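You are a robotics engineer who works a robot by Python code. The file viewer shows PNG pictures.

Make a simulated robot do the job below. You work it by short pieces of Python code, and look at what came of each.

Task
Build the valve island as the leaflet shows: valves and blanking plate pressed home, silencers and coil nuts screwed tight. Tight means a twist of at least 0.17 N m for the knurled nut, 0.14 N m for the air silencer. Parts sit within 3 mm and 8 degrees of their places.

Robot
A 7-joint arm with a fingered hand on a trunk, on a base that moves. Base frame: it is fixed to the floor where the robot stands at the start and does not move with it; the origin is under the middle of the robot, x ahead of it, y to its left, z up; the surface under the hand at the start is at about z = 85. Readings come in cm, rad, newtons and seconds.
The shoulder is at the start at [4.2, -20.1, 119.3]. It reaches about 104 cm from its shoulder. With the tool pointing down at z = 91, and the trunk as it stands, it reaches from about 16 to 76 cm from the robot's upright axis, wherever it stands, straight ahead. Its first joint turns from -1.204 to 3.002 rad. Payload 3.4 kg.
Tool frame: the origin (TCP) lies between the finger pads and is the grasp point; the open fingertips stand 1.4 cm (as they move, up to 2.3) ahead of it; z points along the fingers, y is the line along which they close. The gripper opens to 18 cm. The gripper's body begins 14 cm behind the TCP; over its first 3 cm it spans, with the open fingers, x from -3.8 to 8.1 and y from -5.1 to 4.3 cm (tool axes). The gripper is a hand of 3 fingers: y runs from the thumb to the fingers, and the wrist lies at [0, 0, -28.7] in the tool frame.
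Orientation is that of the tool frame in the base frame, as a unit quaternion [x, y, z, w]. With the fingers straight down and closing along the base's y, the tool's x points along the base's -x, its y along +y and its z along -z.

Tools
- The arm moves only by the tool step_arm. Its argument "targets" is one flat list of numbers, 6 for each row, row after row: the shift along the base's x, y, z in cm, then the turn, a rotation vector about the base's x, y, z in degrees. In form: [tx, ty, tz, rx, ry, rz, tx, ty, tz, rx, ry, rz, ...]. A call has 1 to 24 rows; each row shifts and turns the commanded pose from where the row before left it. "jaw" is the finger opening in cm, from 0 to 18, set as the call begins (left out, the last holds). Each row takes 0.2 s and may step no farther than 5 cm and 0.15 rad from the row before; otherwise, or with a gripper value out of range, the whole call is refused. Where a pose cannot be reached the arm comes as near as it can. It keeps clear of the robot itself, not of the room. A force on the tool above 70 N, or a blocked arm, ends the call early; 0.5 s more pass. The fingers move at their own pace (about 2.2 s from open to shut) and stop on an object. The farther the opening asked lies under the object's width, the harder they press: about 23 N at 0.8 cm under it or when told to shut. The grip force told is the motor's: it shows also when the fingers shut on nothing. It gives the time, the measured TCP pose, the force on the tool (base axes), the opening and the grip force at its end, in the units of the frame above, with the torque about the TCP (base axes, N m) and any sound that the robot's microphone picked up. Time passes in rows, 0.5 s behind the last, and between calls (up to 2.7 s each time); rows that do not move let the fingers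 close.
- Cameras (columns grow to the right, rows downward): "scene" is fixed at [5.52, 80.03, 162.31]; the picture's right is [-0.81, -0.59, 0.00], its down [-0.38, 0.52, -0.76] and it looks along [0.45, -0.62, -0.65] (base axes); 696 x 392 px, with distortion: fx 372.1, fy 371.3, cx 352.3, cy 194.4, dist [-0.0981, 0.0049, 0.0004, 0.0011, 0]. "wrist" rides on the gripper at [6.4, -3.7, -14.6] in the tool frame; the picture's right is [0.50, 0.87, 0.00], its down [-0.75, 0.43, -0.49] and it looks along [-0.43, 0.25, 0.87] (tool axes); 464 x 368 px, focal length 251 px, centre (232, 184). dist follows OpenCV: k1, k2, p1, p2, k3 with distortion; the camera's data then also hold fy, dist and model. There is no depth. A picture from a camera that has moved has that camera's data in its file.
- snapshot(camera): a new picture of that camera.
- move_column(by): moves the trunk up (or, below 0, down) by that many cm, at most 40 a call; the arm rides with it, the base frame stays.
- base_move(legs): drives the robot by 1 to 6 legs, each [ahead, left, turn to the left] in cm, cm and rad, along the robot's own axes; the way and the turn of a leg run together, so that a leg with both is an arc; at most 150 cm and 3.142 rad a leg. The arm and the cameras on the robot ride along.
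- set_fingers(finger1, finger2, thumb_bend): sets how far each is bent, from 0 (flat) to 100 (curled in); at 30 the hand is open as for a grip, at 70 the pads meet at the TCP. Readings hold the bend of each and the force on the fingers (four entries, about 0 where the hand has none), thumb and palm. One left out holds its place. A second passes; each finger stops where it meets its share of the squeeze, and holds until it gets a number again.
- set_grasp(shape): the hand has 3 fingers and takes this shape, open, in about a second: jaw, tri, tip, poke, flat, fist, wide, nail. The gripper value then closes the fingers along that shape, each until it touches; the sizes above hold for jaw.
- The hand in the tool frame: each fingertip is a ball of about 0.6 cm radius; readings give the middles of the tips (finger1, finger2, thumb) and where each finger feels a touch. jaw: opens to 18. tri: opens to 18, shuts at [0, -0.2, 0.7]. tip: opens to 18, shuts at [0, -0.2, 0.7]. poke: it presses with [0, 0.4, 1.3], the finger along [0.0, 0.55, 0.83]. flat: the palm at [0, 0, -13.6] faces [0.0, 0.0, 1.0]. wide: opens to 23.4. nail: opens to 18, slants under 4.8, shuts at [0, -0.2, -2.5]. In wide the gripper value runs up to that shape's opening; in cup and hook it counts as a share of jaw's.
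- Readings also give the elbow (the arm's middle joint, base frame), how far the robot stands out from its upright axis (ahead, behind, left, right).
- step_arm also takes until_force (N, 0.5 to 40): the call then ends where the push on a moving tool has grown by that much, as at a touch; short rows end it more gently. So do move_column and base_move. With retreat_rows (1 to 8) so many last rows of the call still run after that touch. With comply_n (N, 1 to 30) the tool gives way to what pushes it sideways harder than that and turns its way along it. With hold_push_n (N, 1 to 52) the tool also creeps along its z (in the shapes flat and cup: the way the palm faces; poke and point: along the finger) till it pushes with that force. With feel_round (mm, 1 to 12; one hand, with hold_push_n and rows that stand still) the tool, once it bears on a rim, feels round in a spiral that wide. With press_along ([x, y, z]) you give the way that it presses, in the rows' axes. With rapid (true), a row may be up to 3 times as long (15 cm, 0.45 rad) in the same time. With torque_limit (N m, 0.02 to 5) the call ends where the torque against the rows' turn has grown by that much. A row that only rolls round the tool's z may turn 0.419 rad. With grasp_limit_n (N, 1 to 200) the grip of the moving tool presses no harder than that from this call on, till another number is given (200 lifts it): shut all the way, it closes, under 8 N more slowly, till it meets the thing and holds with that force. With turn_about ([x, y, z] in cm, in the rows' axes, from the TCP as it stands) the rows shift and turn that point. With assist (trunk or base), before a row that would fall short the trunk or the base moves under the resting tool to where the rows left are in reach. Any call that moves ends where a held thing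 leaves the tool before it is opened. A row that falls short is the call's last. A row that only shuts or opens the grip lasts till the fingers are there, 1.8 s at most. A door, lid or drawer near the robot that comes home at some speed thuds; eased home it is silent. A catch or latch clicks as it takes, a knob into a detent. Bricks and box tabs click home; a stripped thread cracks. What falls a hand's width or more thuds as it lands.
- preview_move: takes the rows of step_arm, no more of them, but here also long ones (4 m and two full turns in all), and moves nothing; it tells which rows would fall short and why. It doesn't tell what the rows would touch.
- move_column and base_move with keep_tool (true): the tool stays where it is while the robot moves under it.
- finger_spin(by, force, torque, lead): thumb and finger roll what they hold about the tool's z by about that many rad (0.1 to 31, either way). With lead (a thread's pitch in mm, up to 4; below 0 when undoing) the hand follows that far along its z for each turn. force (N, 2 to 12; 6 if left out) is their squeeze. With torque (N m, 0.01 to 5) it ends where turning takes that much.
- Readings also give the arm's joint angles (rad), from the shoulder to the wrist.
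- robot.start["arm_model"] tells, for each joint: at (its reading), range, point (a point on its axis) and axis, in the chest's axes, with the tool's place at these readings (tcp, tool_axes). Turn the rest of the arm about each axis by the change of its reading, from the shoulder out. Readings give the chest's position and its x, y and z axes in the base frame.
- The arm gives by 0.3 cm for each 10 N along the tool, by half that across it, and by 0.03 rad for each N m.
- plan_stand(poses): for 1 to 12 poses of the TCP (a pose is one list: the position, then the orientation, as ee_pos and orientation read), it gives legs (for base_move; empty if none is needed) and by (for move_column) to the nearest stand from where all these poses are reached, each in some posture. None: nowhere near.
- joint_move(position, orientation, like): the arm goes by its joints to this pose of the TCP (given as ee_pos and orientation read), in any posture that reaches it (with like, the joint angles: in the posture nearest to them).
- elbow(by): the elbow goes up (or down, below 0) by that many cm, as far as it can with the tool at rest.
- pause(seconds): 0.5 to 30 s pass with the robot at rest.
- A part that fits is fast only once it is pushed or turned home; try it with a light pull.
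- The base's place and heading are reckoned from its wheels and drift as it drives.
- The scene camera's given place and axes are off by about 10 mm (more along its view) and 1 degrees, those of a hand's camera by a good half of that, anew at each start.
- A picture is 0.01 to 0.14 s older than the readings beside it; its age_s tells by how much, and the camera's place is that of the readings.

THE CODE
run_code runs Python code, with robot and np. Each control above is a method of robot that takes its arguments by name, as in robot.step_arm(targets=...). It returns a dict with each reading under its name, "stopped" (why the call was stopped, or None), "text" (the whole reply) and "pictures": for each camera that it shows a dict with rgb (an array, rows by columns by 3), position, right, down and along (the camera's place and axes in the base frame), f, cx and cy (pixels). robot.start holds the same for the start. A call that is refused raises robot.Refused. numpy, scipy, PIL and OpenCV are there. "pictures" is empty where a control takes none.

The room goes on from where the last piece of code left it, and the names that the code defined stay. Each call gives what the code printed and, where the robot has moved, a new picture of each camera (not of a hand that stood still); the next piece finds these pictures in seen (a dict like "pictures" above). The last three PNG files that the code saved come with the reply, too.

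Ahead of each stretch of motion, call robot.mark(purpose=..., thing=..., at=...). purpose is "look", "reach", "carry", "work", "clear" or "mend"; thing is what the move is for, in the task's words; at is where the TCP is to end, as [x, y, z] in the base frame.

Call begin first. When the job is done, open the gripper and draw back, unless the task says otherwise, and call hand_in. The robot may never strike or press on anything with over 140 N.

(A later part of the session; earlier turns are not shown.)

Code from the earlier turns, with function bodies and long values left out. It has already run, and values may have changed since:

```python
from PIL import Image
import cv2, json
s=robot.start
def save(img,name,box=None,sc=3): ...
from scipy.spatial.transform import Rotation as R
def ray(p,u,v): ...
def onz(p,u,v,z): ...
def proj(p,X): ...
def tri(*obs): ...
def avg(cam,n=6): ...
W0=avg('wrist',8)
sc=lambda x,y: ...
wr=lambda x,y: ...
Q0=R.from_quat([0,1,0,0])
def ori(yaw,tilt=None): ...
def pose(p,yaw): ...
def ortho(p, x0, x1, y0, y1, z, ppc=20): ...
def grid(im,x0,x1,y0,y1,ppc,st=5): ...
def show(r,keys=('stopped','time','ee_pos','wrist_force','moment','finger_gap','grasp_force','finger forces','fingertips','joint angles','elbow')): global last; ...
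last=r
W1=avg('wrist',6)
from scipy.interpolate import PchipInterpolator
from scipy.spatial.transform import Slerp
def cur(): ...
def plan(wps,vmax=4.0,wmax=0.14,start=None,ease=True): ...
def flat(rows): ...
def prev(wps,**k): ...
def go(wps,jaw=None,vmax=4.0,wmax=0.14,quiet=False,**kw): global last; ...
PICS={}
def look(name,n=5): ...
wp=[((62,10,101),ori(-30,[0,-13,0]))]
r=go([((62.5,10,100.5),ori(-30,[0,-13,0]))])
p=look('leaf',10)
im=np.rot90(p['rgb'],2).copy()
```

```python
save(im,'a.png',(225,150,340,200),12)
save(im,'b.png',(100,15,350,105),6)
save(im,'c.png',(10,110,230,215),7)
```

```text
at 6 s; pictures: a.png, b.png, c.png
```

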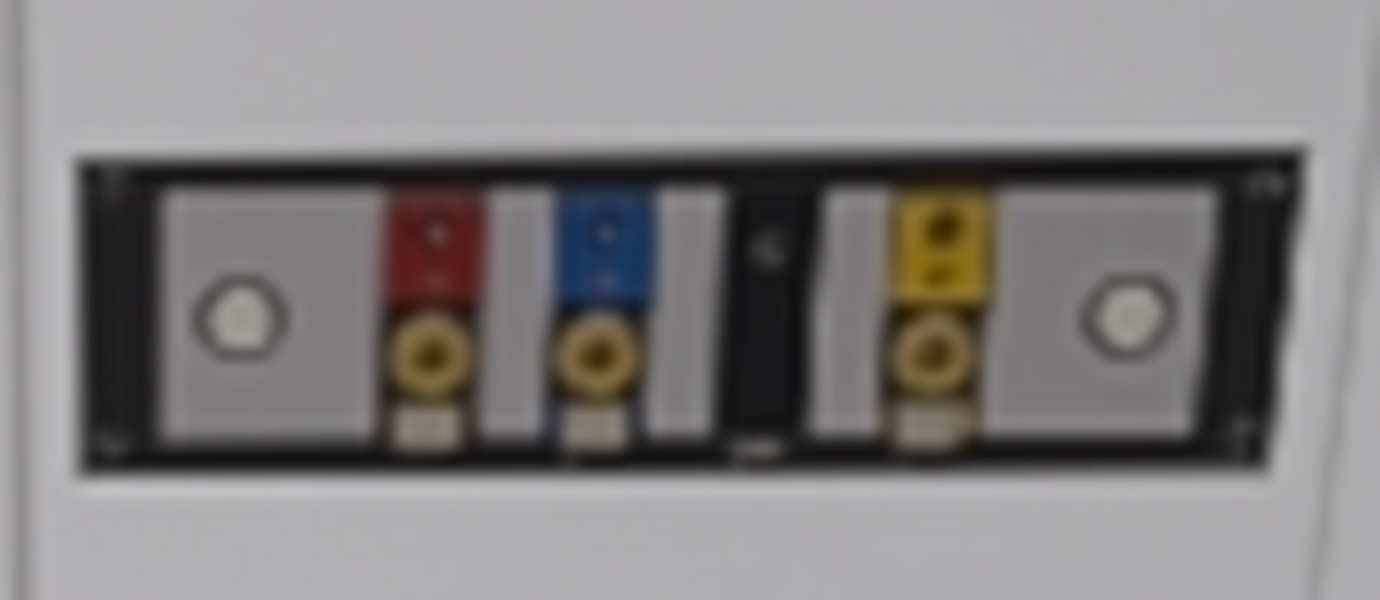

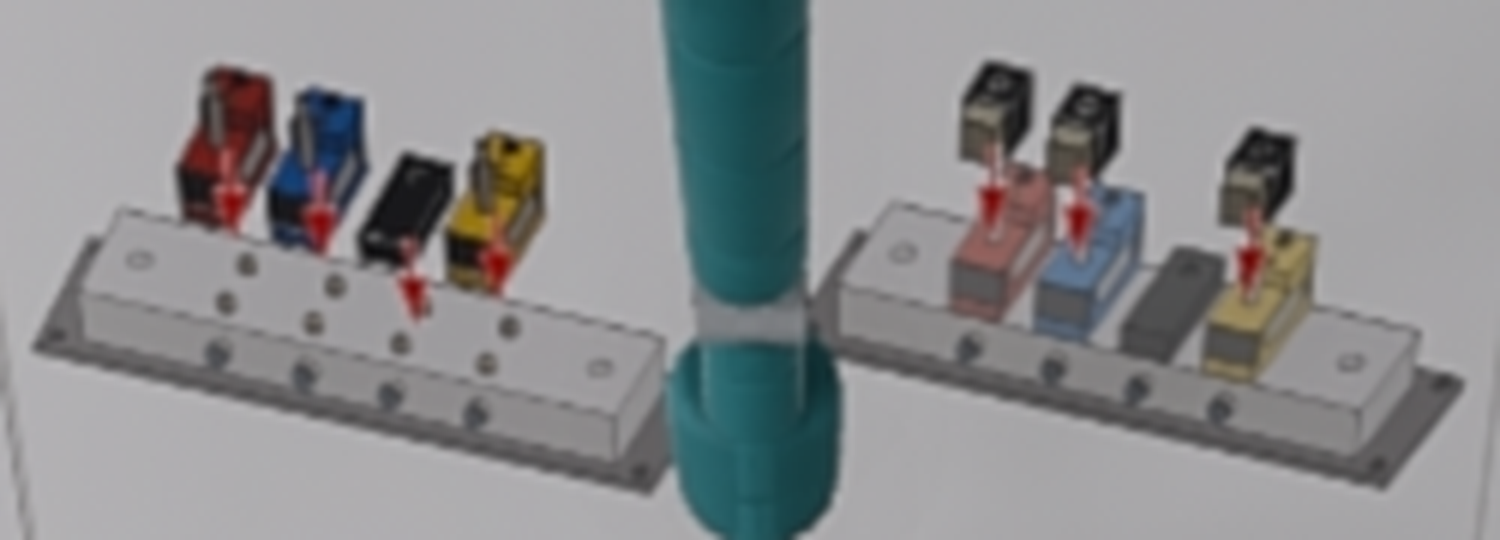

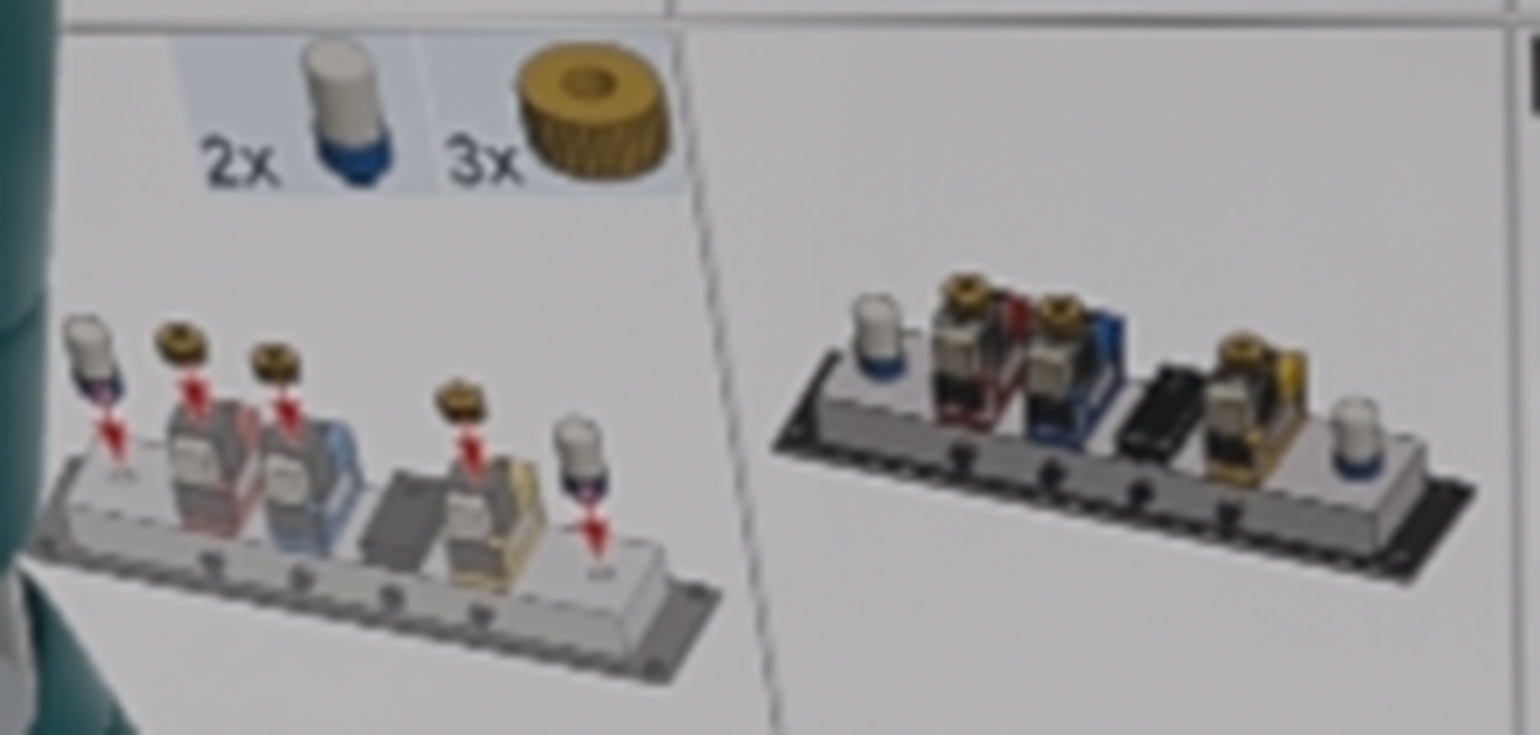

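```python
def zoom(p,box,sc,name,pts=None,lines=None,gain=1.0,ticks=10):
    x0,y0,x1,y1=[int(v) for v in box]
    H,Wd=p['rgb'].shape[:2]
    U,V=np.meshgrid((np.arange((x1-x0)*sc)+.5)/sc-.5+x0,(np.arange((y1-y0)*sc)+.5)/sc-.5+y0)
    im=cv2.remap(p['rgb'],U.astype(np.float32),V.astype(np.float32),cv2.INTER_CUBIC)
    if gain!=1: im=(255*(im/255.)**(1/gain)).astype(np.uint8)
    T=lambda q:(int(round(((q[0]-x0+.5)*sc-.5)*16)),int(round(((q[1]-y0+.5)*sc-.5)*16)))
    if ticks:
        for u in range(-(-x0//ticks)*ticks,x1,ticks):
            c=T((u,0))[0]//16; cv2.line(im,(c,0),(c,8),(255,255,0),1); cv2.putText(im,str(u),(c-12,20),0,.4,(255,255,0),1)
        for v in range(-(-y0//ticks)*ticks,y1,ticks):
            c=T((0,v))[1]//16; cv2.line(im,(0,c),(8,c),(255,255,0),1); cv2.putText(im,str(v),(10,c+4),0,.4,(255,255,0),1)
    if pts is not None:
        for q in np.atleast_2d(pts): cv2.circle(im,T(q),40,(255,0,255),1,cv2.LINE_AA,4)
    if lines is not None:
        for a,b in lines: cv2.line(im,T(a),T(b),(0,255,0),1,cv2.LINE_AA,4)
    if name: Image.fromarray(im).save(name)
    return im
a=zoom(W0,(350,192,400,232),14,None);b=zoom(W1,(226,96,276,136),14,None)
Image.fromarray(np.hstack([a,b])).save('a.png')
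zoom(PICS['leaf'],(295,0,464,105),8,'b.png')
for k,p in PICS.items():
    t,r_=p['tcp']; M=r_.as_matrix()
    print(k,M.T@(p['position']-t),M.T@p['right'],M.T@p['down'],M.T@p['along'],p['f'])
```

```text
W0 [  6.306  -3.638 -14.545] [0.499 0.867 0.001] [-0.754  0.435 -0.492] [-0.427  0.245  0.87 ] 250.6
W1 [  6.226  -3.789 -14.305] [ 0.5    0.866 -0.002] [-0.755  0.434 -0.492] [-0.426  0.248  0.87 ] 250.6
leaf [  6.633  -3.63  -14.461] [0.499 0.866 0.001] [-0.753  0.434 -0.494] [-0.428  0.246  0.87 ] 250.6
at 6 s; pictures: a.png, b.png
```

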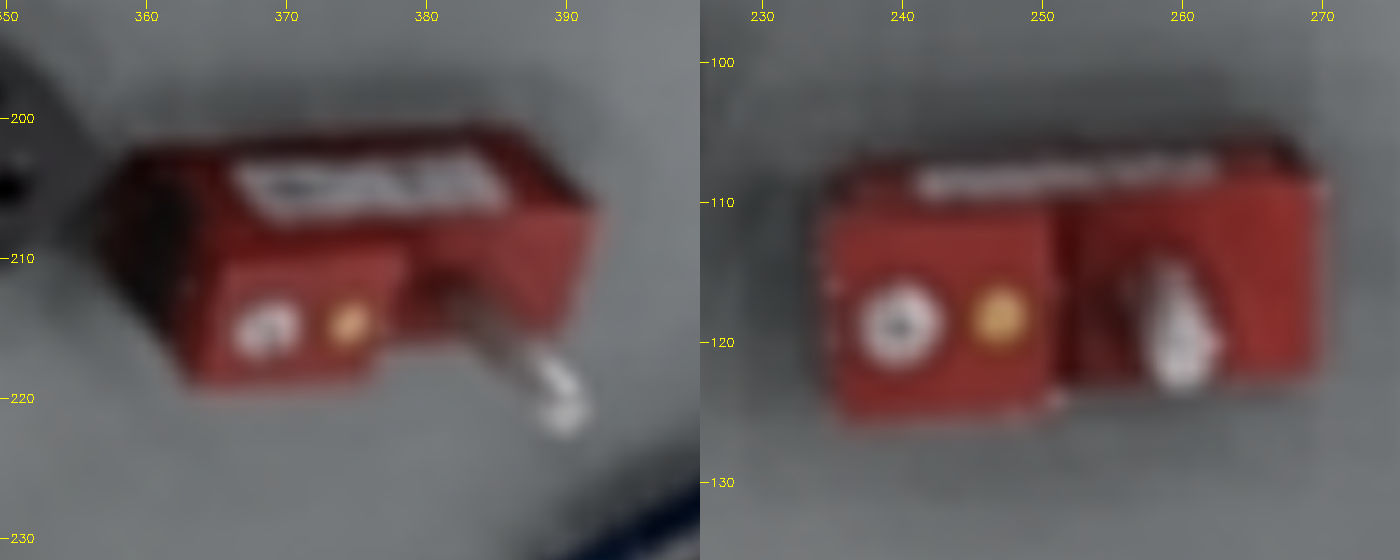

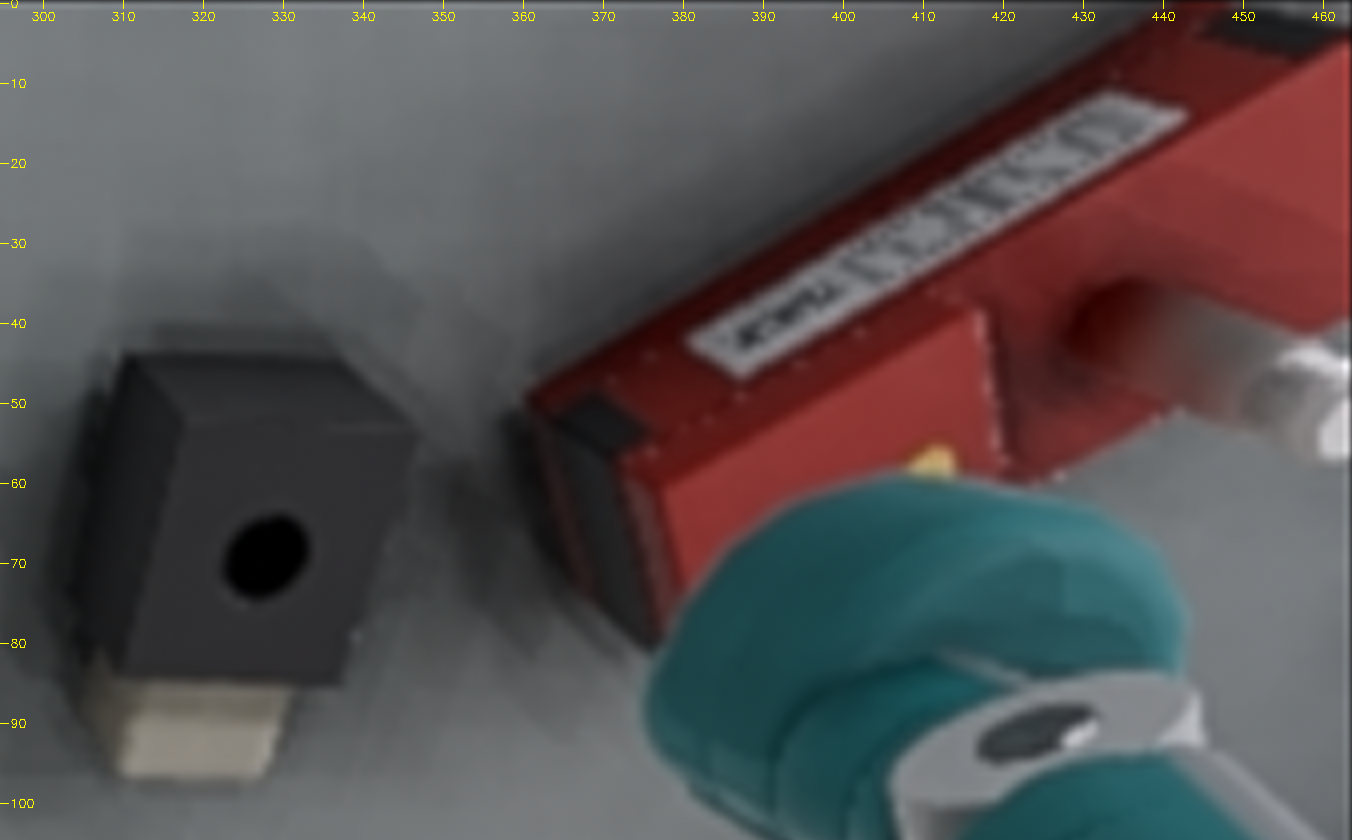

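```python
for i in range(3):
    q=robot.snapshot(camera='wrist'); p=q['pictures']['wrist']
    print([k for k in q.keys()] if i==0 else '', q.get('ee_pos'),q.get('orientation'),p['position'],p['along'])
print(last['ee_pos'],last['orientation'],last['pictures']['wrist']['position'] if last['pictures'] else None)
L=PICS['leaf']
print(W1['position'])
print('btn',tri((W0,368.7,215.2),(W1,239.8,118.8)))
print('led',tri((W0,374.5,214.7),(W1,247,118.1)))
print('stem',tri((W0,389.8,221),(W1,260,121.5)))
print('rear top c',tri((W0,365.3,210.4),(W1,234.7,111.3),(L,377.7,60.3)))
print('rear top c2',tri((W0,378.7,209.4),(W1,250.6,110.3),(L,417,38.3)))
print('rear top c3',tri((W0,362.7,219.7),(W1,235.3,126.3)))
print('front top c',tri((W0,392.5,206.5),(W1,270,108.3)))
print('front top c2',tri((W0,389.7,215.3),(W1,269.8,122.3)))
print('rear bot',tri((W0,359,202.5),(W1,235,107.3),(L,360.3,49.3)))
```

```text
['stopped', 'text', 'taken', 'pictures'] None None [ 52.04  10.58 112.93] [ 0.673 -0.    -0.74 ]
 None None [ 52.04  10.58 112.93] [ 0.673 -0.    -0.74 ]
 None None [ 52.04  10.58 112.93] [ 0.673 -0.    -0.74 ]
[62.6, 10.42, 100.49] [0.257, 0.96, 0.029, 0.107] None
[ 48.6   15.82 140.92]
btn (array([59.55 , 24.416, 88.625]), [0.12, 0.12])
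led (array([58.692, 25.652, 88.568]), [0.11, 0.11])
stem (array([57.43 , 27.751, 91.267]), [0.12, 0.12])
rear top c (array([58.846, 22.953, 88.773]), [0.41, 0.27, 0.64])
rear top c2 (array([56.997, 25.586, 88.887]), [0.44, 0.2, 0.59])
rear top c3 (array([61.501, 24.466, 88.264]), [0.1, 0.1])
front top c (array([54.791, 28.99 , 87.299]), [0.09, 0.09])
front top c2 (array([57.241, 30.667, 87.175]), [0.14, 0.14])
rear bot (array([58.903, 23.066, 84.836]), [0.3, 0.25, 0.53])
at 6 s; pictures: none, as the robot has not moved
```

```python
robot.mark(purpose='reach',thing='red valve',at=[58.7,27.2,86.6])
r=go([((58.7,27.2,95.5),-57.5)],jaw=10)
p=look('red1')
zoom(p,(0,0,464,368),3,'a.png',ticks=20)
t,r_=p['tcp']; M=r_.as_matrix(); print(M.T@(p['position']-t))
```

```text
{'stopped': None, 'time': 6.9, 'ee_pos': [60.92, 16.41, 98.75], 'wrist_force': [-1.4, 0.6, 0.5], 'moment': [-0.02, 0.04, -0.02], 'finger_gap': 11.54, 'grasp_force': 5.3, 'finger forces': [0.0, 0.0, 0.0, 0.1, 0.0, 0.0], 'fingertips': [[5.45, 3.22, 0.77], [-5.59, 3.19, 0.79], [-0.05, -6.33, 0.76]], 'joint angles': [2.604, -0.422, 2.559, 2.086, 1.021, 0.806, 1.215], 'elbow': [31.87, 36.16, 147.14]} yaw/tilt [-40.26  -8.32  -0.61]
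   out of reach, approached as far as the arm can : row 3 (row 3: joint 2, 3 at its end (1 is at the shoulder); short by 2.5 cm and 0.07 rad)
   joints allow a turn about the tool's z of : [1.745, -4.189]
[  6.363  -3.463 -14.445]
at 7 s; pictures: scene, wrist, a.png
```

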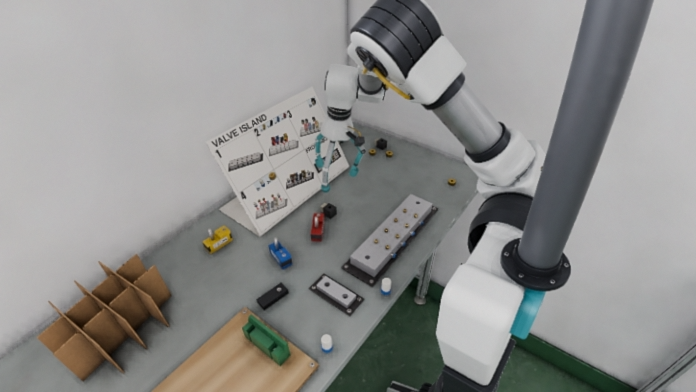

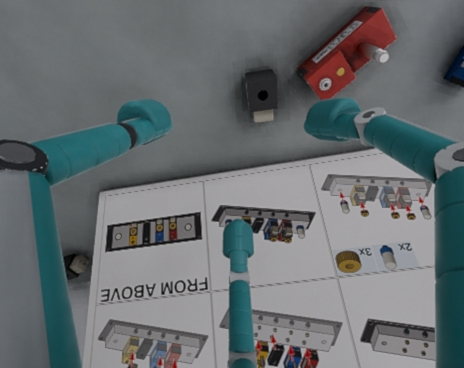

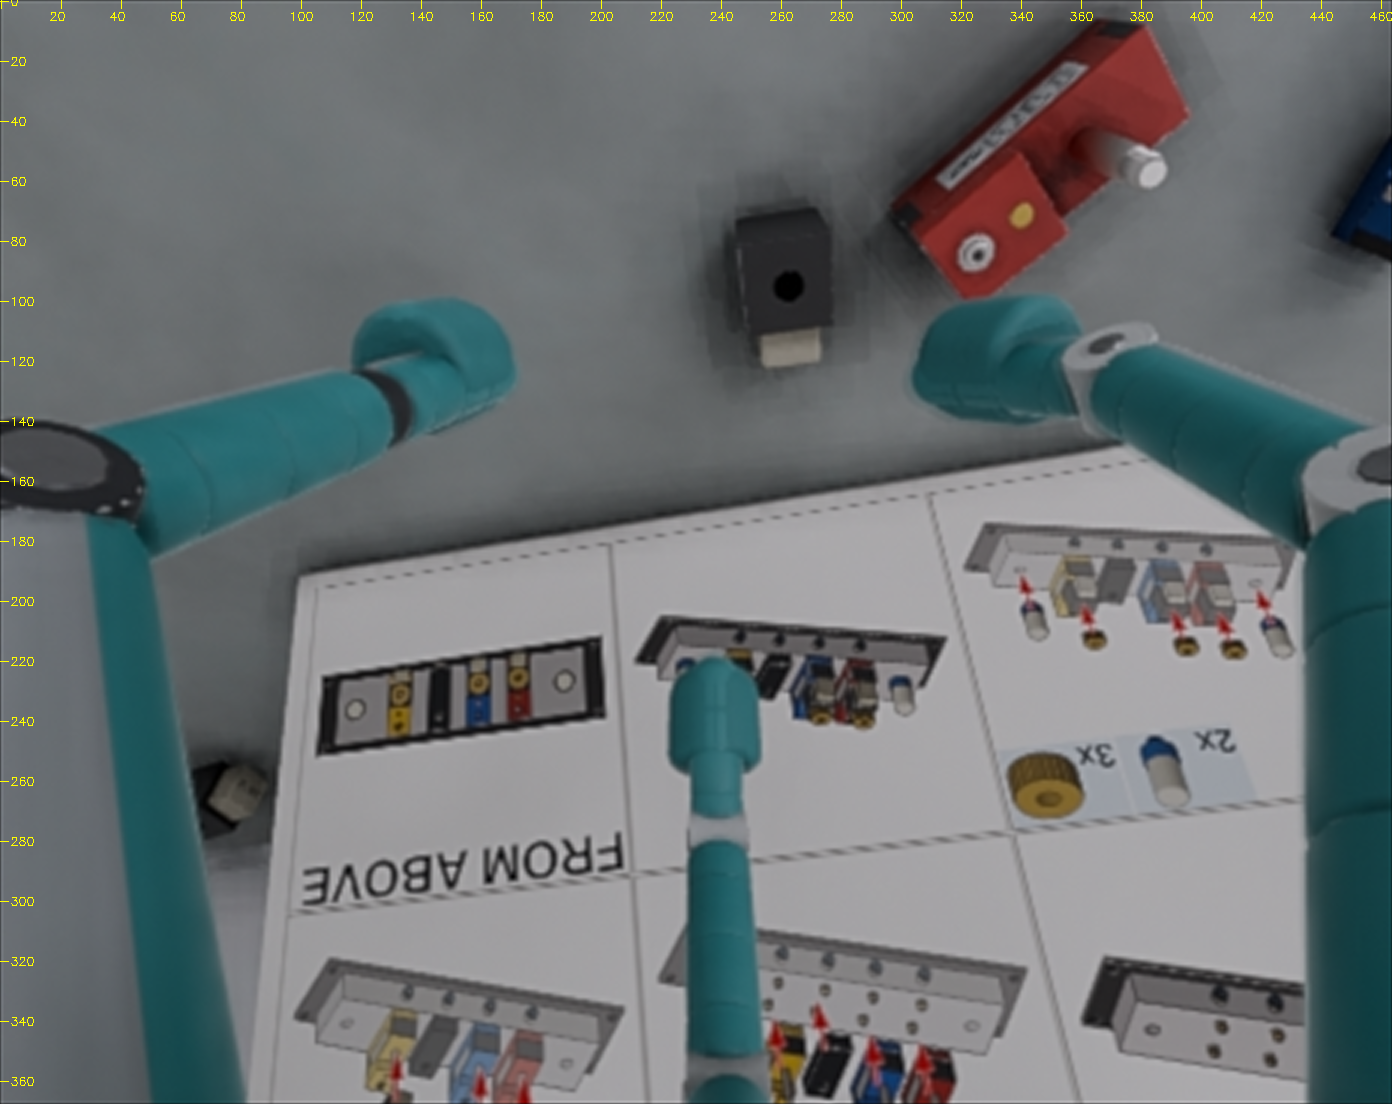

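```python
AM=s['arm_model']; q_at=np.array(AM['at']); RNG=np.array(AM['range']); PT=np.array(AM['point']); AX=np.array(AM['axis']); AX/=np.linalg.norm(AX,axis=1)[:,None]
TC=np.array(AM['tcp']); TA=R.from_matrix(np.array(AM['tool_axes']).T).as_matrix()
def rot(a,th):
    K=np.array([[0,-a[2],a[1]],[a[2],0,-a[0]],[-a[1],a[0],0]]); return np.eye(3)+np.sin(th)*K+(1-np.cos(th))*K@K
def chest(r=None):
    r=r or last
    return np.array(r['chest position']),R.from_matrix(np.array(r['chest axes']).T).as_matrix()
def fk(q,ch=None,full=False):
    c,C=ch or chest(); Rm=C.copy(); t=c.copy(); pts=[];axs=[]
    for i in range(7):
        pts.append(Rm@PT[i]+t); axs.append(Rm@AX[i])
        Ri=rot(AX[i],q[i]-q_at[i]); t=t+Rm@(PT[i]-Ri@PT[i]); Rm=Rm@Ri
    if full: return Rm@TC+t,Rm@TA,np.array(pts),np.array(axs)
    return Rm@TC+t,Rm@TA
p_,M_,pts,axs=fk(last['joint angles'],full=True); print(p_,last['ee_pos'],pts[3],last['elbow'])
def ik(pos,rt,q0,ch=None,it=80):
    q=np.array(q0,float); Md=rt.as_matrix()
    for i in range(it):
        p,M,pts,axs=fk(q,ch,True)
        e=np.r_[(np.array(pos)-p)/30,R.from_matrix(Md@M.T).as_rotvec()]
        if np.abs(e).max()<1e-4: break
        J=np.vstack([np.cross(axs,p-pts).T/30,axs.T])
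        dq=J.T@np.linalg.solve(J@J.T+1e-3*np.eye(6),e); dq*=min(1,.4/np.abs(dq).max()); q=q+dq
    q=(q+np.pi)%(2*np.pi)-np.pi
    return q,np.abs(e).max(),pts[3]
def margin(q): return np.minimum(q-RNG[:,0],RNG[:,1]-q)
rng=np.random.default_rng(0)
def sols(pos,rt,ch=None,n=60):
    out=[]
    for i in range(n):
        q,e,el=ik(pos,rt,rng.uniform(RNG[:,0],RNG[:,1]),ch)
        if e<1e-3 and margin(q).min()>0: out.append((q,el))
    return sorted(out,key=lambda a:a[0][0])
for nm,pos,yw in [('red',(58.7,27.2,87),-57),('st1',(38.6,22.9,92),0),('yel',(76,48,87),-80),('blank',(52,51,86),-90)]:
    print(nm)
    for q,el in sols(pos,ori(yw))[::2]: print('  ',q.round(2),el.round(0),margin(q).min().round(2))
```

```text
[60.695 16.637 99.051] [60.92, 16.41, 98.75] [ 31.969  36.067 147.193] [31.87, 36.16, 147.14]
red
   [-1.01  2.55  0.74  1.68 -1.17  1.03 -2.92] [ 40.   2. 133.] 0.02
   [ 1.08  0.65 -0.85  1.68 -2.    1.94 -2.93] [ 38.   1. 104.] 0.07
   [ 1.53  0.8  -1.54  2.05  1.48 -1.57  0.68] [ 38.  -3. 116.] 0.44
   [ 1.89  0.72 -2.02  1.66 -1.4   1.27 -2.84] [ 40.  -1. 126.] 0.16
st1
   [-0.76  2.16  0.75  2.32 -1.39  1.19  2.72] [ 28.  -9. 133.] 0.19
   [-0.44  2.49  0.29  2.34 -1.17  0.79  2.55] [ 27.  -1. 145.] 0.08
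   [ 1.56  1.12 -1.44  2.32 -1.55  1.64  2.77] [ 29. -11. 118.] 0.19
   [ 2.51  0.9  -2.55  2.33 -1.34  1.07  2.69] [ 28.  -7. 137.] 0.02
yel
   [ 1.25 -0.18 -0.77  0.89  0.67 -1.89  0.57] [ 45.  31. 107.] 0.12
   [ 1.32 -0.09 -1.    0.93  0.94 -1.82  0.67] [ 46.  28. 109.] 0.19
   [ 1.36 -0.11 -0.67  0.59 -2.52  1.77 -2.85] [ 46.  28. 111.] 0.15
   [ 1.4  -0.08 -0.81  0.57 -2.37  1.73 -2.83] [ 47.  27. 112.] 0.17
   [ 1.46 -0.06 -1.05  0.54 -2.12  1.67 -2.79] [ 47.  27. 114.] 0.21
   [ 1.52 -0.04 -1.31  0.52 -1.86  1.6  -2.77] [ 47.  27. 116.] 0.23
   [ 1.59 -0.04 -1.59  0.51 -1.58  1.52 -2.77] [ 48.  27. 117.] 0.24
   [ 1.67 -0.04 -1.87  0.52 -1.3   1.45 -2.77] [ 48.  27. 119.] 0.23
   [ 1.77 -0.02 -1.94  0.97  1.89 -1.34  0.76] [ 48.  26. 123.] 0.38
   [ 1.79 -0.09 -2.36  0.57 -0.8   1.31 -2.82] [ 47.  28. 123.] 0.18
   [ 1.95 -0.22 -2.49  0.87  2.53 -1.14  0.55] [ 45.  32. 128.] 0.08
blank
   [ 1.14  0.16 -1.04  1.61 -2.09  1.97 -1.94] [ 44.  19. 102.] 0.03
   [ 1.33  0.22 -1.29  1.59 -1.88  1.78 -1.85] [ 46.  16. 108.] 0.23
   [ 1.52  0.28 -1.57  1.98  1.45 -1.58  1.7 ] [ 47.  15. 115.] 0.42
   [ 1.62  0.27 -1.67  1.98  1.51 -1.48  1.71] [ 47.  15. 118.] 0.53
   [ 1.73  0.26 -1.78  1.98  1.57 -1.36  1.71] [ 47.  15. 122.] 0.53
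   [ 2.37 -0.18 -2.39  1.93  2.32 -0.61  1.38] [ 39.  31. 142.] 0.17
   [ 2.49 -0.38 -2.51  1.85  2.81 -0.53  1.  ] [ 34.  38. 144.] 0.02
at 7 s; pictures: none, as the robot has not moved
```

```python
from scipy.optimize import minimize
import time
ch0=chest(s)
def best(pos,q0,ch):
    # tool straight down, yaw free: largest least margin of joints 1..6
    def c(x):
        p,M=fk(np.r_[x[:6],0],ch); return np.r_[(p-pos)/30,M[0,2],M[1,2]]
    cons=[{'type':'eq','fun':c},{'type':'ineq','fun':lambda x:np.r_[x[:6]-RNG[:6,0]-x[6],RNG[:6,1]-x[:6]-x[6]]}]
    o=minimize(lambda x:-x[6],np.r_[q0[:6],0],constraints=cons,method='SLSQP',options={'maxiter':40,'ftol':1e-4})
    ok=np.abs(c(o.x)).max()<2e-3 and fk(np.r_[o.x[:6],0],ch)[1][2,2]<0
    return (o.x[6] if ok else -9),o.x[:6]
t0=time.time()
sh=np.array([4.2,-20.1])
for z in (88,100):
  for nm,q0 in [('now',[2.6,0.1,2.3,1.8,1.2,0.8])]:
    print(z,nm,'cols: y rel. shoulder',list(range(10,-71,-10)))
    for dx in range(80,-1,-10):
        row=[]
        for dy in range(10,-71,-10):
            m,q=best(np.array([sh[0]+dx,sh[1]+dy,z]),np.array(q0),ch0)
            row.append('%5.2f%s'%(m,'+' if q[5]>0 else '-') if m>-1 and q[2]>0 else '   .  ')
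        print('%3d'%dx,' '.join(row))
print(time.time()-t0)
```

```text
88 now cols: y rel. shoulder [10, 0, -10, -20, -30, -40, -50, -60, -70]
 80    .      .      .      .      .      .      .      .      .  
 70  0.05+  0.14+  0.27+  0.43+    .      .      .      .      .  
 60 -0.10+  0.02+  0.14+  0.28+  0.44+  0.65+    .      .      .  
 50 -0.22+ -0.08+  0.08+  0.23+  0.39+  0.55+  0.68+    .      .  
 40 -0.36+ -0.16+  0.03+  0.22+  0.38+  0.54+  0.72+  0.68+    .  
 30 -0.66+ -0.37+ -0.12+  0.13+  0.29+  0.49+  0.74+  0.75+    .  
 20    .   -0.43+ -0.43+ -0.08-  0.10+  0.33+  0.63+  0.80+  0.72+
 10    .   -0.68+ -0.60+ -0.37+ -0.07+  0.21+  0.53+  0.87+  0.79+
  0 -0.92-    .      .   -0.29+    .    0.15+  0.48+  0.84+  0.76+
100 now cols: y rel. shoulder [10, 0, -10, -20, -30, -40, -50, -60, -70]
 80    .      .      .      .      .      .      .      .      .  
 70  0.07+  0.16+  0.28+  0.45+    .      .      .      .      .  
 60 -0.08+  0.03+  0.16+  0.30+  0.46+  0.57+    .      .      .  
 50 -0.19+ -0.05+  0.10+  0.25+  0.40+  0.57+  0.62+    .      .  
 40 -0.31+ -0.11+  0.08+  0.25+  0.41+  0.56+  0.73+  0.62+    .  
 30 -0.46+ -0.16+ -0.00+  0.13+  0.31+  0.52+  0.71+  0.71+    .  
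 20    .   -0.34+ -0.22+ -0.07+  0.13+  0.37+  0.67+  0.71+  0.58+
 10    .   -0.89+ -0.46+ -0.19+  0.01+  0.26+  0.56+  0.70+  0.59+
  0    .      .   -0.45-    .   -0.03+  0.22+  0.52+  0.66+  0.56+
18.335440397262573
at 7 s; pictures: none, as the robot has not moved
```

```python
from scipy.interpolate import RegularGridInterpolator
gx=np.arange(-10,81,10.);gy=np.arange(-80,11,10.);gz=np.array([64,76,88,100.])
T=np.full((len(gx),len(gy),len(gz)),-.5)
t0=time.time()
for k,z in enumerate(gz):
    for i,dx in enumerate(gx):
        for j,dy in enumerate(gy):
            d=np.hypot(dx,dy)
            if d>79 or d<10: continue
            m,q=best(np.array([sh[0]+dx,sh[1]+dy,z]),np.array([2.6,0.1,2.3,1.8,1.2,0.8]),ch0)
            if m>-.5 and q[2]>0: T[i,j,k]=m
    if time.time()-t0>100: print('stop at',k);break
for k in (0,1):
    print(gz[k]);print(T[::-1,::-1,k].round(2))
print(time.time()-t0)
```

```text
64.0
[[-0.5  -0.5  -0.5  -0.5  -0.5  -0.5  -0.5  -0.5  -0.5  -0.5 ]
 [-0.5   0.29 -0.5  -0.5  -0.5  -0.5  -0.5  -0.5  -0.5  -0.5 ]
 [-0.04  0.06  0.18  0.32  0.51 -0.5  -0.5  -0.5  -0.5  -0.5 ]
 [-0.5  -0.06  0.07  0.22  0.38  0.58 -0.5  -0.5  -0.5  -0.5 ]
 [-0.32 -0.17 -0.5   0.17  0.34  0.51  0.71 -0.5  -0.5  -0.5 ]
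 [-0.46 -0.26 -0.5   0.14  0.32  0.5   0.66  0.67 -0.5  -0.5 ]
 [-0.5  -0.34 -0.09 -0.5  -0.5   0.51  0.11  0.61 -0.5  -0.5 ]
 [-0.5  -0.4  -0.11  0.05 -0.5   0.09  0.29  0.41 -0.5  -0.5 ]
 [-0.5  -0.5  -0.21 -0.2   0.11 -0.5   0.53  0.56 -0.08 -0.5 ]
 [-0.5  -0.5  -0.13  0.08  0.26 -0.49 -0.5  -0.5  -0.5  -0.5 ]]
76.0
[[-0.5  -0.5  -0.5  -0.5  -0.5  -0.5  -0.5  -0.5  -0.5  -0.5 ]
 [ 0.08  0.17  0.29  0.47 -0.5  -0.5  -0.5  -0.5  -0.5  -0.5 ]
 [-0.09  0.02  0.15  0.29  0.45  0.69 -0.5  -0.5  -0.5  -0.5 ]
 [-0.22 -0.08  0.06  0.22  0.37  0.55  0.7  -0.5  -0.5  -0.5 ]
 [-0.37 -0.19 -0.    0.18  0.35  0.52  0.71  0.68 -0.5  -0.5 ]
 [-0.5  -0.5  -0.5   0.11  0.3   0.53  0.69  0.69 -0.5  -0.5 ]
 [-0.5  -0.5  -0.5  -0.5   0.12  0.37  0.44  0.67  0.62 -0.5 ]
 [-0.5  -0.5  -0.5  -0.5   0.09  0.26  0.59  0.62  0.59 -0.5 ]
 [-0.5  -0.5  -0.5  -0.5  -0.5  -0.42  0.54  0.74  0.71 -0.5 ]
 [-0.5  -0.5  -0.5  -0.5  -0.5   0.26  0.58  0.83  0.81 -0.5 ]]
24.49257802963257
at 7 s; pictures: none, as the robot has not moved
```

```python
qn=np.array(last['joint angles'])
for A,B in [((48,6,118),(48,22,112)),((45,6,120),(48,22,115)),((50,8,122),(50,24,118))]:
    qa,e,el=ik(A,ori(-30),[2.7,-0.2,2.4,1.8,1.0,1.0,1.0]); print('A',qa.round(2),e,el)
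    qb,e,el=ik(B,ori(122.5),[1.9,0.9,-1.8,2.0,-1.4,1.5,0.5]); print('B',qb.round(2),e,el)
    for u in np.linspace(0,1,9):
        p_,M_,pts,_=fk(qa+(qb-qa)*u,full=True); print('   ',p_.round(0),M_[:,2].round(2),pts[3].round(0))
print(robot.preview_move(targets=flat(plan([((48,6,118),-30)])))['text'])
print(robot.preview_move(targets=flat(plan([((58.7,27.2,95.5),-57.5)])))['text'])
```

```text
A [ 2.85 -0.36  2.17  1.95  0.52  1.31  1.02] 1.8228557993341242e-05 [ 24.053  32.825 153.316]
B [ 2.17  0.96 -1.67  1.87 -1.18  1.8   0.37] 7.501369360007466e-06 [ 30.73   -7.868 131.479]
    [ 48.   6. 118.] [-0.  0. -1.] [ 24.  33. 153.]
    [ 30.  -9. 120.] [-0.17  0.   -0.99] [ 26.  26. 154.]
    [  8. -11. 123.] [-0.36  0.14 -0.92] [ 28.  20. 153.]
    [ -8.  -0. 129.] [-0.43  0.4  -0.81] [ 29.  14. 152.]
    [-12.  17. 138.] [-0.32  0.64 -0.7 ] [ 30.  10. 149.]
    [ -1.  34. 144.] [-0.06  0.74 -0.67] [ 32.   5. 146.]
    [ 20.  41. 142.] [ 0.18  0.63 -0.75] [ 32.   1. 142.]
    [ 39.  36. 131.] [ 0.23  0.34 -0.91] [ 32.  -4. 137.]
    [ 48.  22. 112.] [ 0.  0. -1.] [ 31.  -8. 131.]
A [ 2.92 -0.38  2.14  1.98  0.46  1.34  1.  ] 4.694666867642422e-05 [ 21.629  33.572 154.027]
B [ 2.21  0.94 -1.65  1.82 -1.15  1.85  0.36] 1.9779358236367747e-05 [ 30.777  -7.301 132.711]
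    [ 45.   6. 120.] [-0. -0. -1.] [ 22.  34. 154.]
    [ 28.  -7. 121.] [-0.15  0.03 -0.99] [ 24.  27. 155.]
    [  8.  -9. 123.] [-0.3   0.18 -0.94] [ 26.  21. 154.]
    [ -8.   1. 129.] [-0.36  0.41 -0.84] [ 27.  15. 153.]
    [-12.  18. 137.] [-0.26  0.63 -0.73] [ 29.  10. 151.]
    [ -1.  33. 144.] [-0.02  0.72 -0.69] [ 31.   6. 147.]
    [ 19.  40. 143.] [ 0.2   0.61 -0.77] [ 32.   2. 143.]
    [ 38.  36. 133.] [ 0.23  0.33 -0.92] [ 32.  -3. 138.]
    [ 48.  22. 115.] [ 0.  0. -1.] [ 31.  -7. 133.]
A [ 2.86 -0.37  2.18  1.83  0.51  1.42  1.1 ] 1.5336648546963e-05 [ 23.835  33.403 153.218]
B [ 2.23  0.85 -1.64  1.71 -1.12  1.88  0.35] 6.56256340102838e-05 [ 32.671  -4.807 134.609]
    [ 50.   8. 122.] [-0.  0. -1.] [ 24.  33. 153.]
    [ 33.  -8. 125.] [-0.15 -0.03 -0.99] [ 26.  27. 154.]
    [ 11. -12. 128.] [-0.35  0.08 -0.93] [ 27.  21. 154.]
    [ -6.  -3. 134.] [-0.44  0.32 -0.84] [ 29.  16. 152.]
    [-11.  15. 142.] [-0.36  0.57 -0.74] [ 30.  12. 150.]
    [ -2.  32. 148.] [-0.13  0.7  -0.7 ] [ 31.   8. 148.]
    [ 18.  41. 146.] [ 0.11  0.62 -0.78] [ 33.   4. 144.]
    [ 39.  38. 136.] [ 0.19  0.35 -0.92] [ 33.  -0. 140.]
    [ 50.  24. 118.] [ 0.  0. -1.] [ 33.  -5. 135.]
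every row is in reach
fingertips at the last pose, as now bent (base frame): [[45.5, 10.5, 117.3], [53.5, 6.0, 117.3], [45.4, 1.2, 117.3]]
would fall short: row 1, 2, 3, 4 (row 1: joint 2, 3 at its end (1 is at the shoulder); short by 1.8 cm and 0.052 rad; another posture of the arm reaches the last pose; with assist the robot looks for a place from which the rows are in reach)
fingertips at the last pose, as now bent (base frame): [[58.6, 32.5, 94.8], [63.6, 24.8, 94.8], [54.2, 24.3, 94.8]]
at 7 s; pictures: scene, wrist
```

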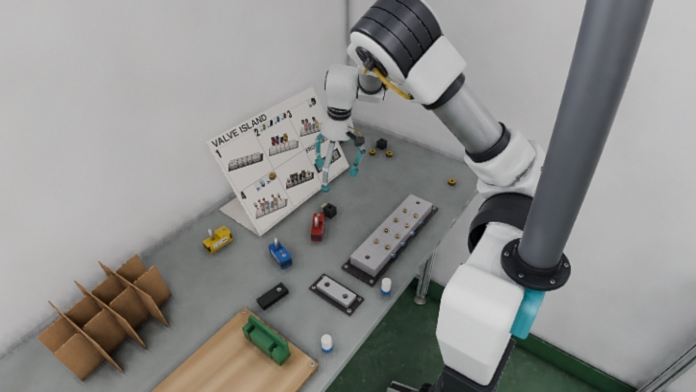

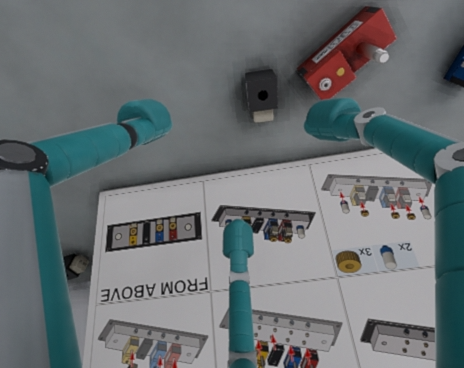

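```python
def gop(wps,**k):
    rows=plan(wps,k.get('vmax',4.0),k.get('wmax',.14))
    # preview in at most 24 (possibly merged) rows
    if len(rows)>24:
        rr=[]
        for i in range(0,len(rows),2):
            c=rows[i:i+2]; ro=R.identity()
            for x in c: ro=R.from_rotvec(np.radians(x[3:]))*ro
            rr.append(np.r_[c[:,:3].sum(0),np.degrees(ro.as_rotvec())])
        rows=np.array(rr)
    t=robot.preview_move(targets=flat(rows))['text']
    if not t.startswith('every row is in reach'): raise Exception(t)
    return go(wps,**k)
robot.mark(purpose='reach',thing='red valve',at=[55,25,120])
gop([((55,9,122),-35)])
qb,e,el=ik((55,25,120),ori(122.5),[1.9,0.6,-1.6,1.6,-1.3,1.7,0.3]); print(qb,e,el)
try:
    r=robot.joint_move(position=[55,25,120],orientation=list(map(float,ori(122.5).as_quat())),like=list(map(float,qb))); show(r)
except robot.Refused as ex: print('refused',ex)
```

```text
{'stopped': None, 'time': 9.7, 'ee_pos': [55.14, 9.06, 122.13], 'wrist_force': [0.1, 0.2, -0.1], 'moment': [-0.02, -0.01, -0.03], 'finger_gap': 9.92, 'grasp_force': 0.1, 'finger forces': [0.1, 0.0, 0.0, 0.0, 0.1, 0.0], 'fingertips': [[4.89, 2.76, 0.6], [-4.95, 2.77, 0.79], [0.04, -5.71, 0.66]], 'joint angles': [2.793, -0.342, 2.225, 1.691, 0.539, 1.456, 1.278], 'elbow': [26.05, 32.73, 152.29]} yaw/tilt [-34.91   0.03  -0.11]
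   joints allow a turn about the tool's z of : [1.745, -4.538]
[ 2.142  0.737 -1.528  1.5   -1.208  1.965  0.279] 1.2340691221623955e-05 [ 36.267  -1.625 134.043]
refused it found no way there; nothing moved
at 10 s; pictures: scene, wrist
```

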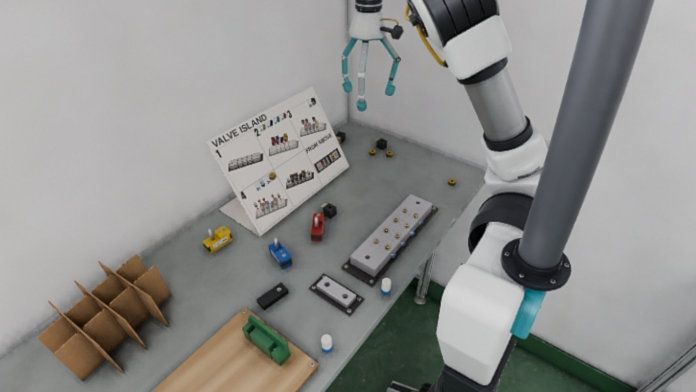

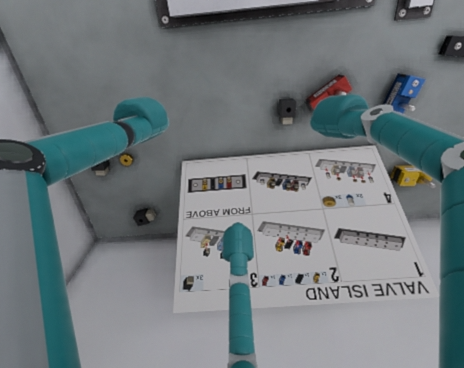

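```python
PICS['hi']=look('hi')
qa=np.array(last['joint angles']); CH=chest()
def legcost(q0,q1,n=11,detail=False):
    P=[];pen=0
    for u in np.linspace(0,1,n):
        p_,M_,pts,_=fk(q0+(q1-q0)*u,CH,True); P.append(p_)
        for x,rad in ((p_,9),(pts[5],8),(pts[3],9)):
            pen+=max(0,x[0]+rad-80)**2+max(0,-24-(x[1]-rad))**2+max(0,97-(x[2]-rad))**2+max(0,28-x[0])**2*(x is p_)
            pen+=max(0,rad+5-((x[0]-69.2)*-0.874+(x[2]-85.9)*0.485))**2
        if detail: print('   ',p_.round(0),M_[:,2].round(2),pts[5].round(0),pts[3].round(0))
    P=np.array(P); d=P[-1]-P[0]; L=np.linalg.norm(d)+1e-9
    u=np.clip((P-P[0])@d/L**2,0,1); dev=np.linalg.norm(P-P[0]-np.outer(u,d),axis=1).max()
    dev2=np.linalg.norm(P-P[0]-np.outer(np.linspace(0,1,n),d),axis=1).max()
    sink=min(P[0,2],P[-1,2])-P[:,2].min()
    return dev,dev2,sink,pen,np.linalg.norm(np.diff(P,axis=0),axis=1).sum()
qf,e,el=ik((55,27,108),ori(122.5),[1.9,0.7,-1.8,1.7,-1.3,1.5,0.3]); print(qf,e,el)
def cost(qm):
    c=0
    for a,b in ((qa,qm),(qm,qf)):
        dev,dev2,sink,pen,ln=legcost(a,b)
        c+=max(0,dev2-16)**2+max(0,sink-2.5)**2+pen+0.1*ln+np.abs(b-a).max()
    return c
t0=time.time(); res=[]
for i in range(10):
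    x0=(qa+qf)/2+rng.normal(0,.4,7); x0[3]=rng.uniform(.1,1); x0=np.clip(x0,RNG[:,0]+.1,RNG[:,1]-.1)
    o=minimize(cost,x0,method='L-BFGS-B',bounds=[(a+.1,b-.1) for a,b in RNG],options={'maxiter':40}); res.append((o.fun,o.x))
    if time.time()-t0>70: break
res.sort(key=lambda a:a[0])
for f_,x in res[:5]: print(round(f_,1),x.round(2),np.round(legcost(qa,x),1),np.round(legcost(x,qf),1))
qm=res[0][1]; legcost(qa,qm,detail=True); legcost(qm,qf,detail=True)
```

```text
[ 2.099  0.781 -1.744  1.697 -1.234  1.681  0.342] 1.7316520917631805e-06 [ 36.224  -2.964 131.76 ]
321.6 [ 1.18 -0.3   0.13  1.66 -0.31  1.91  0.64] [28.2 28.2  3.   4.9 74. ] [25.8 27.9  0.   6.8 75.8]
321.6 [ 1.18 -0.3   0.13  1.66 -0.31  1.91  0.89] [28.2 28.2  3.   4.9 74. ] [25.8 27.9  0.   6.8 75.8]
364.7 [ 2.37 -0.13  0.57  0.19 -0.5   1.91  0.17] [28.6 28.8  0.   0.  93.8] [ 23.   29.3   0.    0.9 103.6]
364.7 [ 2.37 -0.13  0.57  0.19 -0.5   1.91  0.29] [28.6 28.8  0.   0.  93.8] [ 23.   29.3   0.    0.9 103.6]
364.7 [ 2.37 -0.13  0.57  0.19 -0.5   1.91  0.49] [28.6 28.8  0.   0.  93.8] [ 23.   29.3   0.    0.9 103.6]
    [ 55.   9. 122.] [ 0. -0. -1.] [ 55.   9. 151.] [ 26.  32. 152.]
    [ 50.   2. 120.] [-0.19 -0.09 -0.98] [ 55.   4. 148.] [ 31.  32. 150.]
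    [ 43.  -4. 119.] [-0.39 -0.15 -0.91] [ 54.   0. 146.] [ 35.  32. 146.]
    [ 37.  -7. 121.] [-0.57 -0.18 -0.8 ] [ 53.  -2. 144.] [ 39.  31. 142.]
    [ 32.  -8. 125.] [-0.73 -0.19 -0.66] [ 53.  -3. 144.] [ 42.  31. 138.]
    [ 28.  -7. 130.] [-0.85 -0.16 -0.5 ] [ 53.  -2. 144.] [ 44.  31. 133.]
    [ 26.  -4. 134.] [-0.93 -0.12 -0.34] [ 53.  -0. 144.] [ 46.  31. 128.]
    [ 27.   2. 138.] [-0.98 -0.07 -0.19] [ 55.   4. 144.] [ 47.  32. 122.]
    [ 28.   8. 140.] [-1.   -0.01 -0.07] [ 57.   9. 142.] [ 47.  32. 117.]
    [ 30.  16. 140.] [-1.    0.04  0.02] [ 59.  15. 140.] [ 46.  32. 111.]
    [ 32.  24. 138.] [-0.99  0.06  0.09] [ 60.  22. 136.] [ 44.  33. 106.]
    [ 32.  24. 138.] [-0.99  0.06  0.09] [ 60.  22. 136.] [ 44.  33. 106.]
    [ 29.  30. 141.] [-0.98  0.18 -0.05] [ 57.  25. 142.] [ 46.  29. 108.]
    [ 27.  37. 141.] [-0.94  0.28 -0.21] [ 53.  29. 147.] [ 47.  26. 112.]
    [ 26.  42. 138.] [-0.85  0.36 -0.38] [ 50.  32. 149.] [ 48.  22. 115.]
    [ 27.  47. 134.] [-0.74  0.4  -0.55] [ 48.  35. 150.] [ 48.  19. 118.]
    [ 30.  49. 129.] [-0.6   0.41 -0.69] [ 48.  38. 149.] [ 47.  15. 121.]
    [ 35.  50. 124.] [-0.44  0.38 -0.81] [ 48.  39. 147.] [ 46.  11. 124.]
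    [ 41.  47. 119.] [-0.3   0.31 -0.9 ] [ 49.  38. 145.] [ 44.   8. 127.]
    [ 46.  42. 115.] [-0.17  0.22 -0.96] [ 51.  36. 142.] [ 42.   4. 129.]
    [ 51.  35. 111.] [-0.07  0.11 -0.99] [ 53.  32. 139.] [ 39.   0. 131.]
    [ 55.  27. 108.] [ 0.  0. -1.] [ 55.  27. 137.] [ 36.  -3. 132.]
at 10 s; pictures: none, as the robot has not moved
```

```python
def fkv(Q,ch):
    c,C=ch; N=len(Q); Rm=np.tile(C,(N,1,1)); t=np.tile(c,(N,1)); pts=[]
    for i in range(7):
        pts.append(Rm@PT[i]+t); a=AX[i]; K=np.array([[0,-a[2],a[1]],[a[2],0,-a[0]],[-a[1],a[0],0]]); th=(Q[:,i]-q_at[i])[:,None,None]
        Ri=np.eye(3)+np.sin(th)*K+(1-np.cos(th))*(K@K)
        t=t+np.einsum('nij,nj->ni',Rm,PT[i]-Ri@PT[i]); Rm=Rm@Ri
    return Rm@TC+t,Rm@TA,np.stack(pts,1)
def legv(Q0_,Q1_,n=9):
    u=np.linspace(0,1,n); N=len(Q1_)
    Q=(Q0_[:,None]+(Q1_-Q0_)[:,None]*u[None,:,None]).reshape(-1,7)
    P,M,pts=fkv(Q,CH); pen=0
    for x,rad,tc in ((P,9,1),(pts[:,5],8,1),(pts[:,3],9,0)):
        pen=pen+np.maximum(0,x[:,0]+rad-82)**2+np.maximum(0,-24-(x[:,1]-rad))**2+np.maximum(0,97-(x[:,2]-rad))**2+tc*np.maximum(0,30-np.hypot(x[:,0]-5,x[:,1]-42))**2+np.maximum(0,x[:,2]-185)**2
        pen=pen+np.maximum(0,rad+5-((x[:,0]-69.2)*-0.874+(x[:,2]-85.9)*0.485))**2
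    P=P.reshape(N,n,3); pen=pen.reshape(N,n).sum(1); d=P[:,-1]-P[:,0]
    uu=np.clip(np.einsum('nki,ni->nk',P-P[:,:1],d)/((d**2).sum(1)[:,None]+1e-9),0,1)
    dev=np.linalg.norm(P-P[:,:1]-uu[...,None]*d[:,None],axis=2).max(1)
    sink=np.minimum(P[:,0,2],P[:,-1,2])-P[:,:,2].min(1)
    return dev,sink,pen,np.linalg.norm(np.diff(P,axis=1),axis=2).sum(1)
from scipy.optimize import differential_evolution
def run(nm,seed):
    def f(X):
        X=X.T; N=len(X); Qs=[np.tile(qa,(N,1))]+[np.c_[X[:,6*i:6*i+6],np.full(N,.7)] for i in range(nm)]+[np.tile(qf,(N,1))]
        c=0
        for a,b in zip(Qs[:-1],Qs[1:]):
            dev,sink,pen,ln=legv(a,b); c=c+3*np.maximum(0,dev-17)**2+3*np.maximum(0,sink-3)**2+pen+.1*ln+np.abs(b-a).max(1)
        return c
    o=differential_evolution(f,[(a+.08,b-.08) for a,b in RNG[:6]]*nm,vectorized=True,updating='deferred',popsize=20,maxiter=250,seed=seed,polish=False,tol=1e-3)
    Qs=[qa]+[np.r_[o.x[6*i:6*i+6],.7] for i in range(nm)]+[qf]
    print(nm,round(o.fun,1),[q.round(2) for q in Qs[1:-1]],[np.round(legv(a[None],b[None]),1).ravel() for a,b in zip(Qs[:-1],Qs[1:])])
    return o.fun,Qs
t0=time.time()
RES=[run(1,0),run(1,1),run(2,0),run(2,1),run(2,2)]; print(time.time()-t0)
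```

```text
1 480.1 [array([ 1.68,  0.74, -0.33,  2.43,  0.33,  1.93,  0.7 ])] [array([21.4,  6.9,  6.2, 74.7]), array([ 17.9,   0. , 349.8,  71. ])]
1 24.9 [array([ 2.26, -0.32,  2.49,  0.12, -1.94,  1.93,  0.7 ])] [array([17.2,  0. ,  0. , 68.2]), array([ 17.1,   0. ,   0. , 111.5])]
2 14.6 [array([ 1.45, -0.32,  0.87,  1.16,  0.02,  1.93,  0.7 ]), array([ 0.94,  1.09, -0.53,  1.29, -0.36,  1.93,  0.7 ])] [array([11.2,  2.8,  0. , 35.6]), array([14.9,  0. ,  0. , 42.8]), array([ 6.3,  0. ,  0. , 28.4])]
2 14.6 [array([ 1.45, -0.32,  0.87,  1.17,  0.04,  1.92,  0.7 ]), array([ 0.95,  1.05, -0.5 ,  1.26, -0.38,  1.93,  0.7 ])] [array([10.8,  2.8,  0. , 34.9]), array([15.1,  0. ,  0. , 43. ]), array([ 6.7,  0. ,  0. , 28.8])]
2 14.7 [array([ 1.41, -0.32,  0.83,  1.17,  0.04,  1.93,  0.7 ]), array([ 0.97,  1.06, -0.52,  1.26, -0.31,  1.93,  0.7 ])] [array([11.3,  3. ,  0. , 35.9]), array([14.9,  0. ,  0. , 39.9]), array([ 7.2,  0. ,  0. , 30.8])]
23.447434663772583
at 10 s; pictures: none, as the robot has not moved
```

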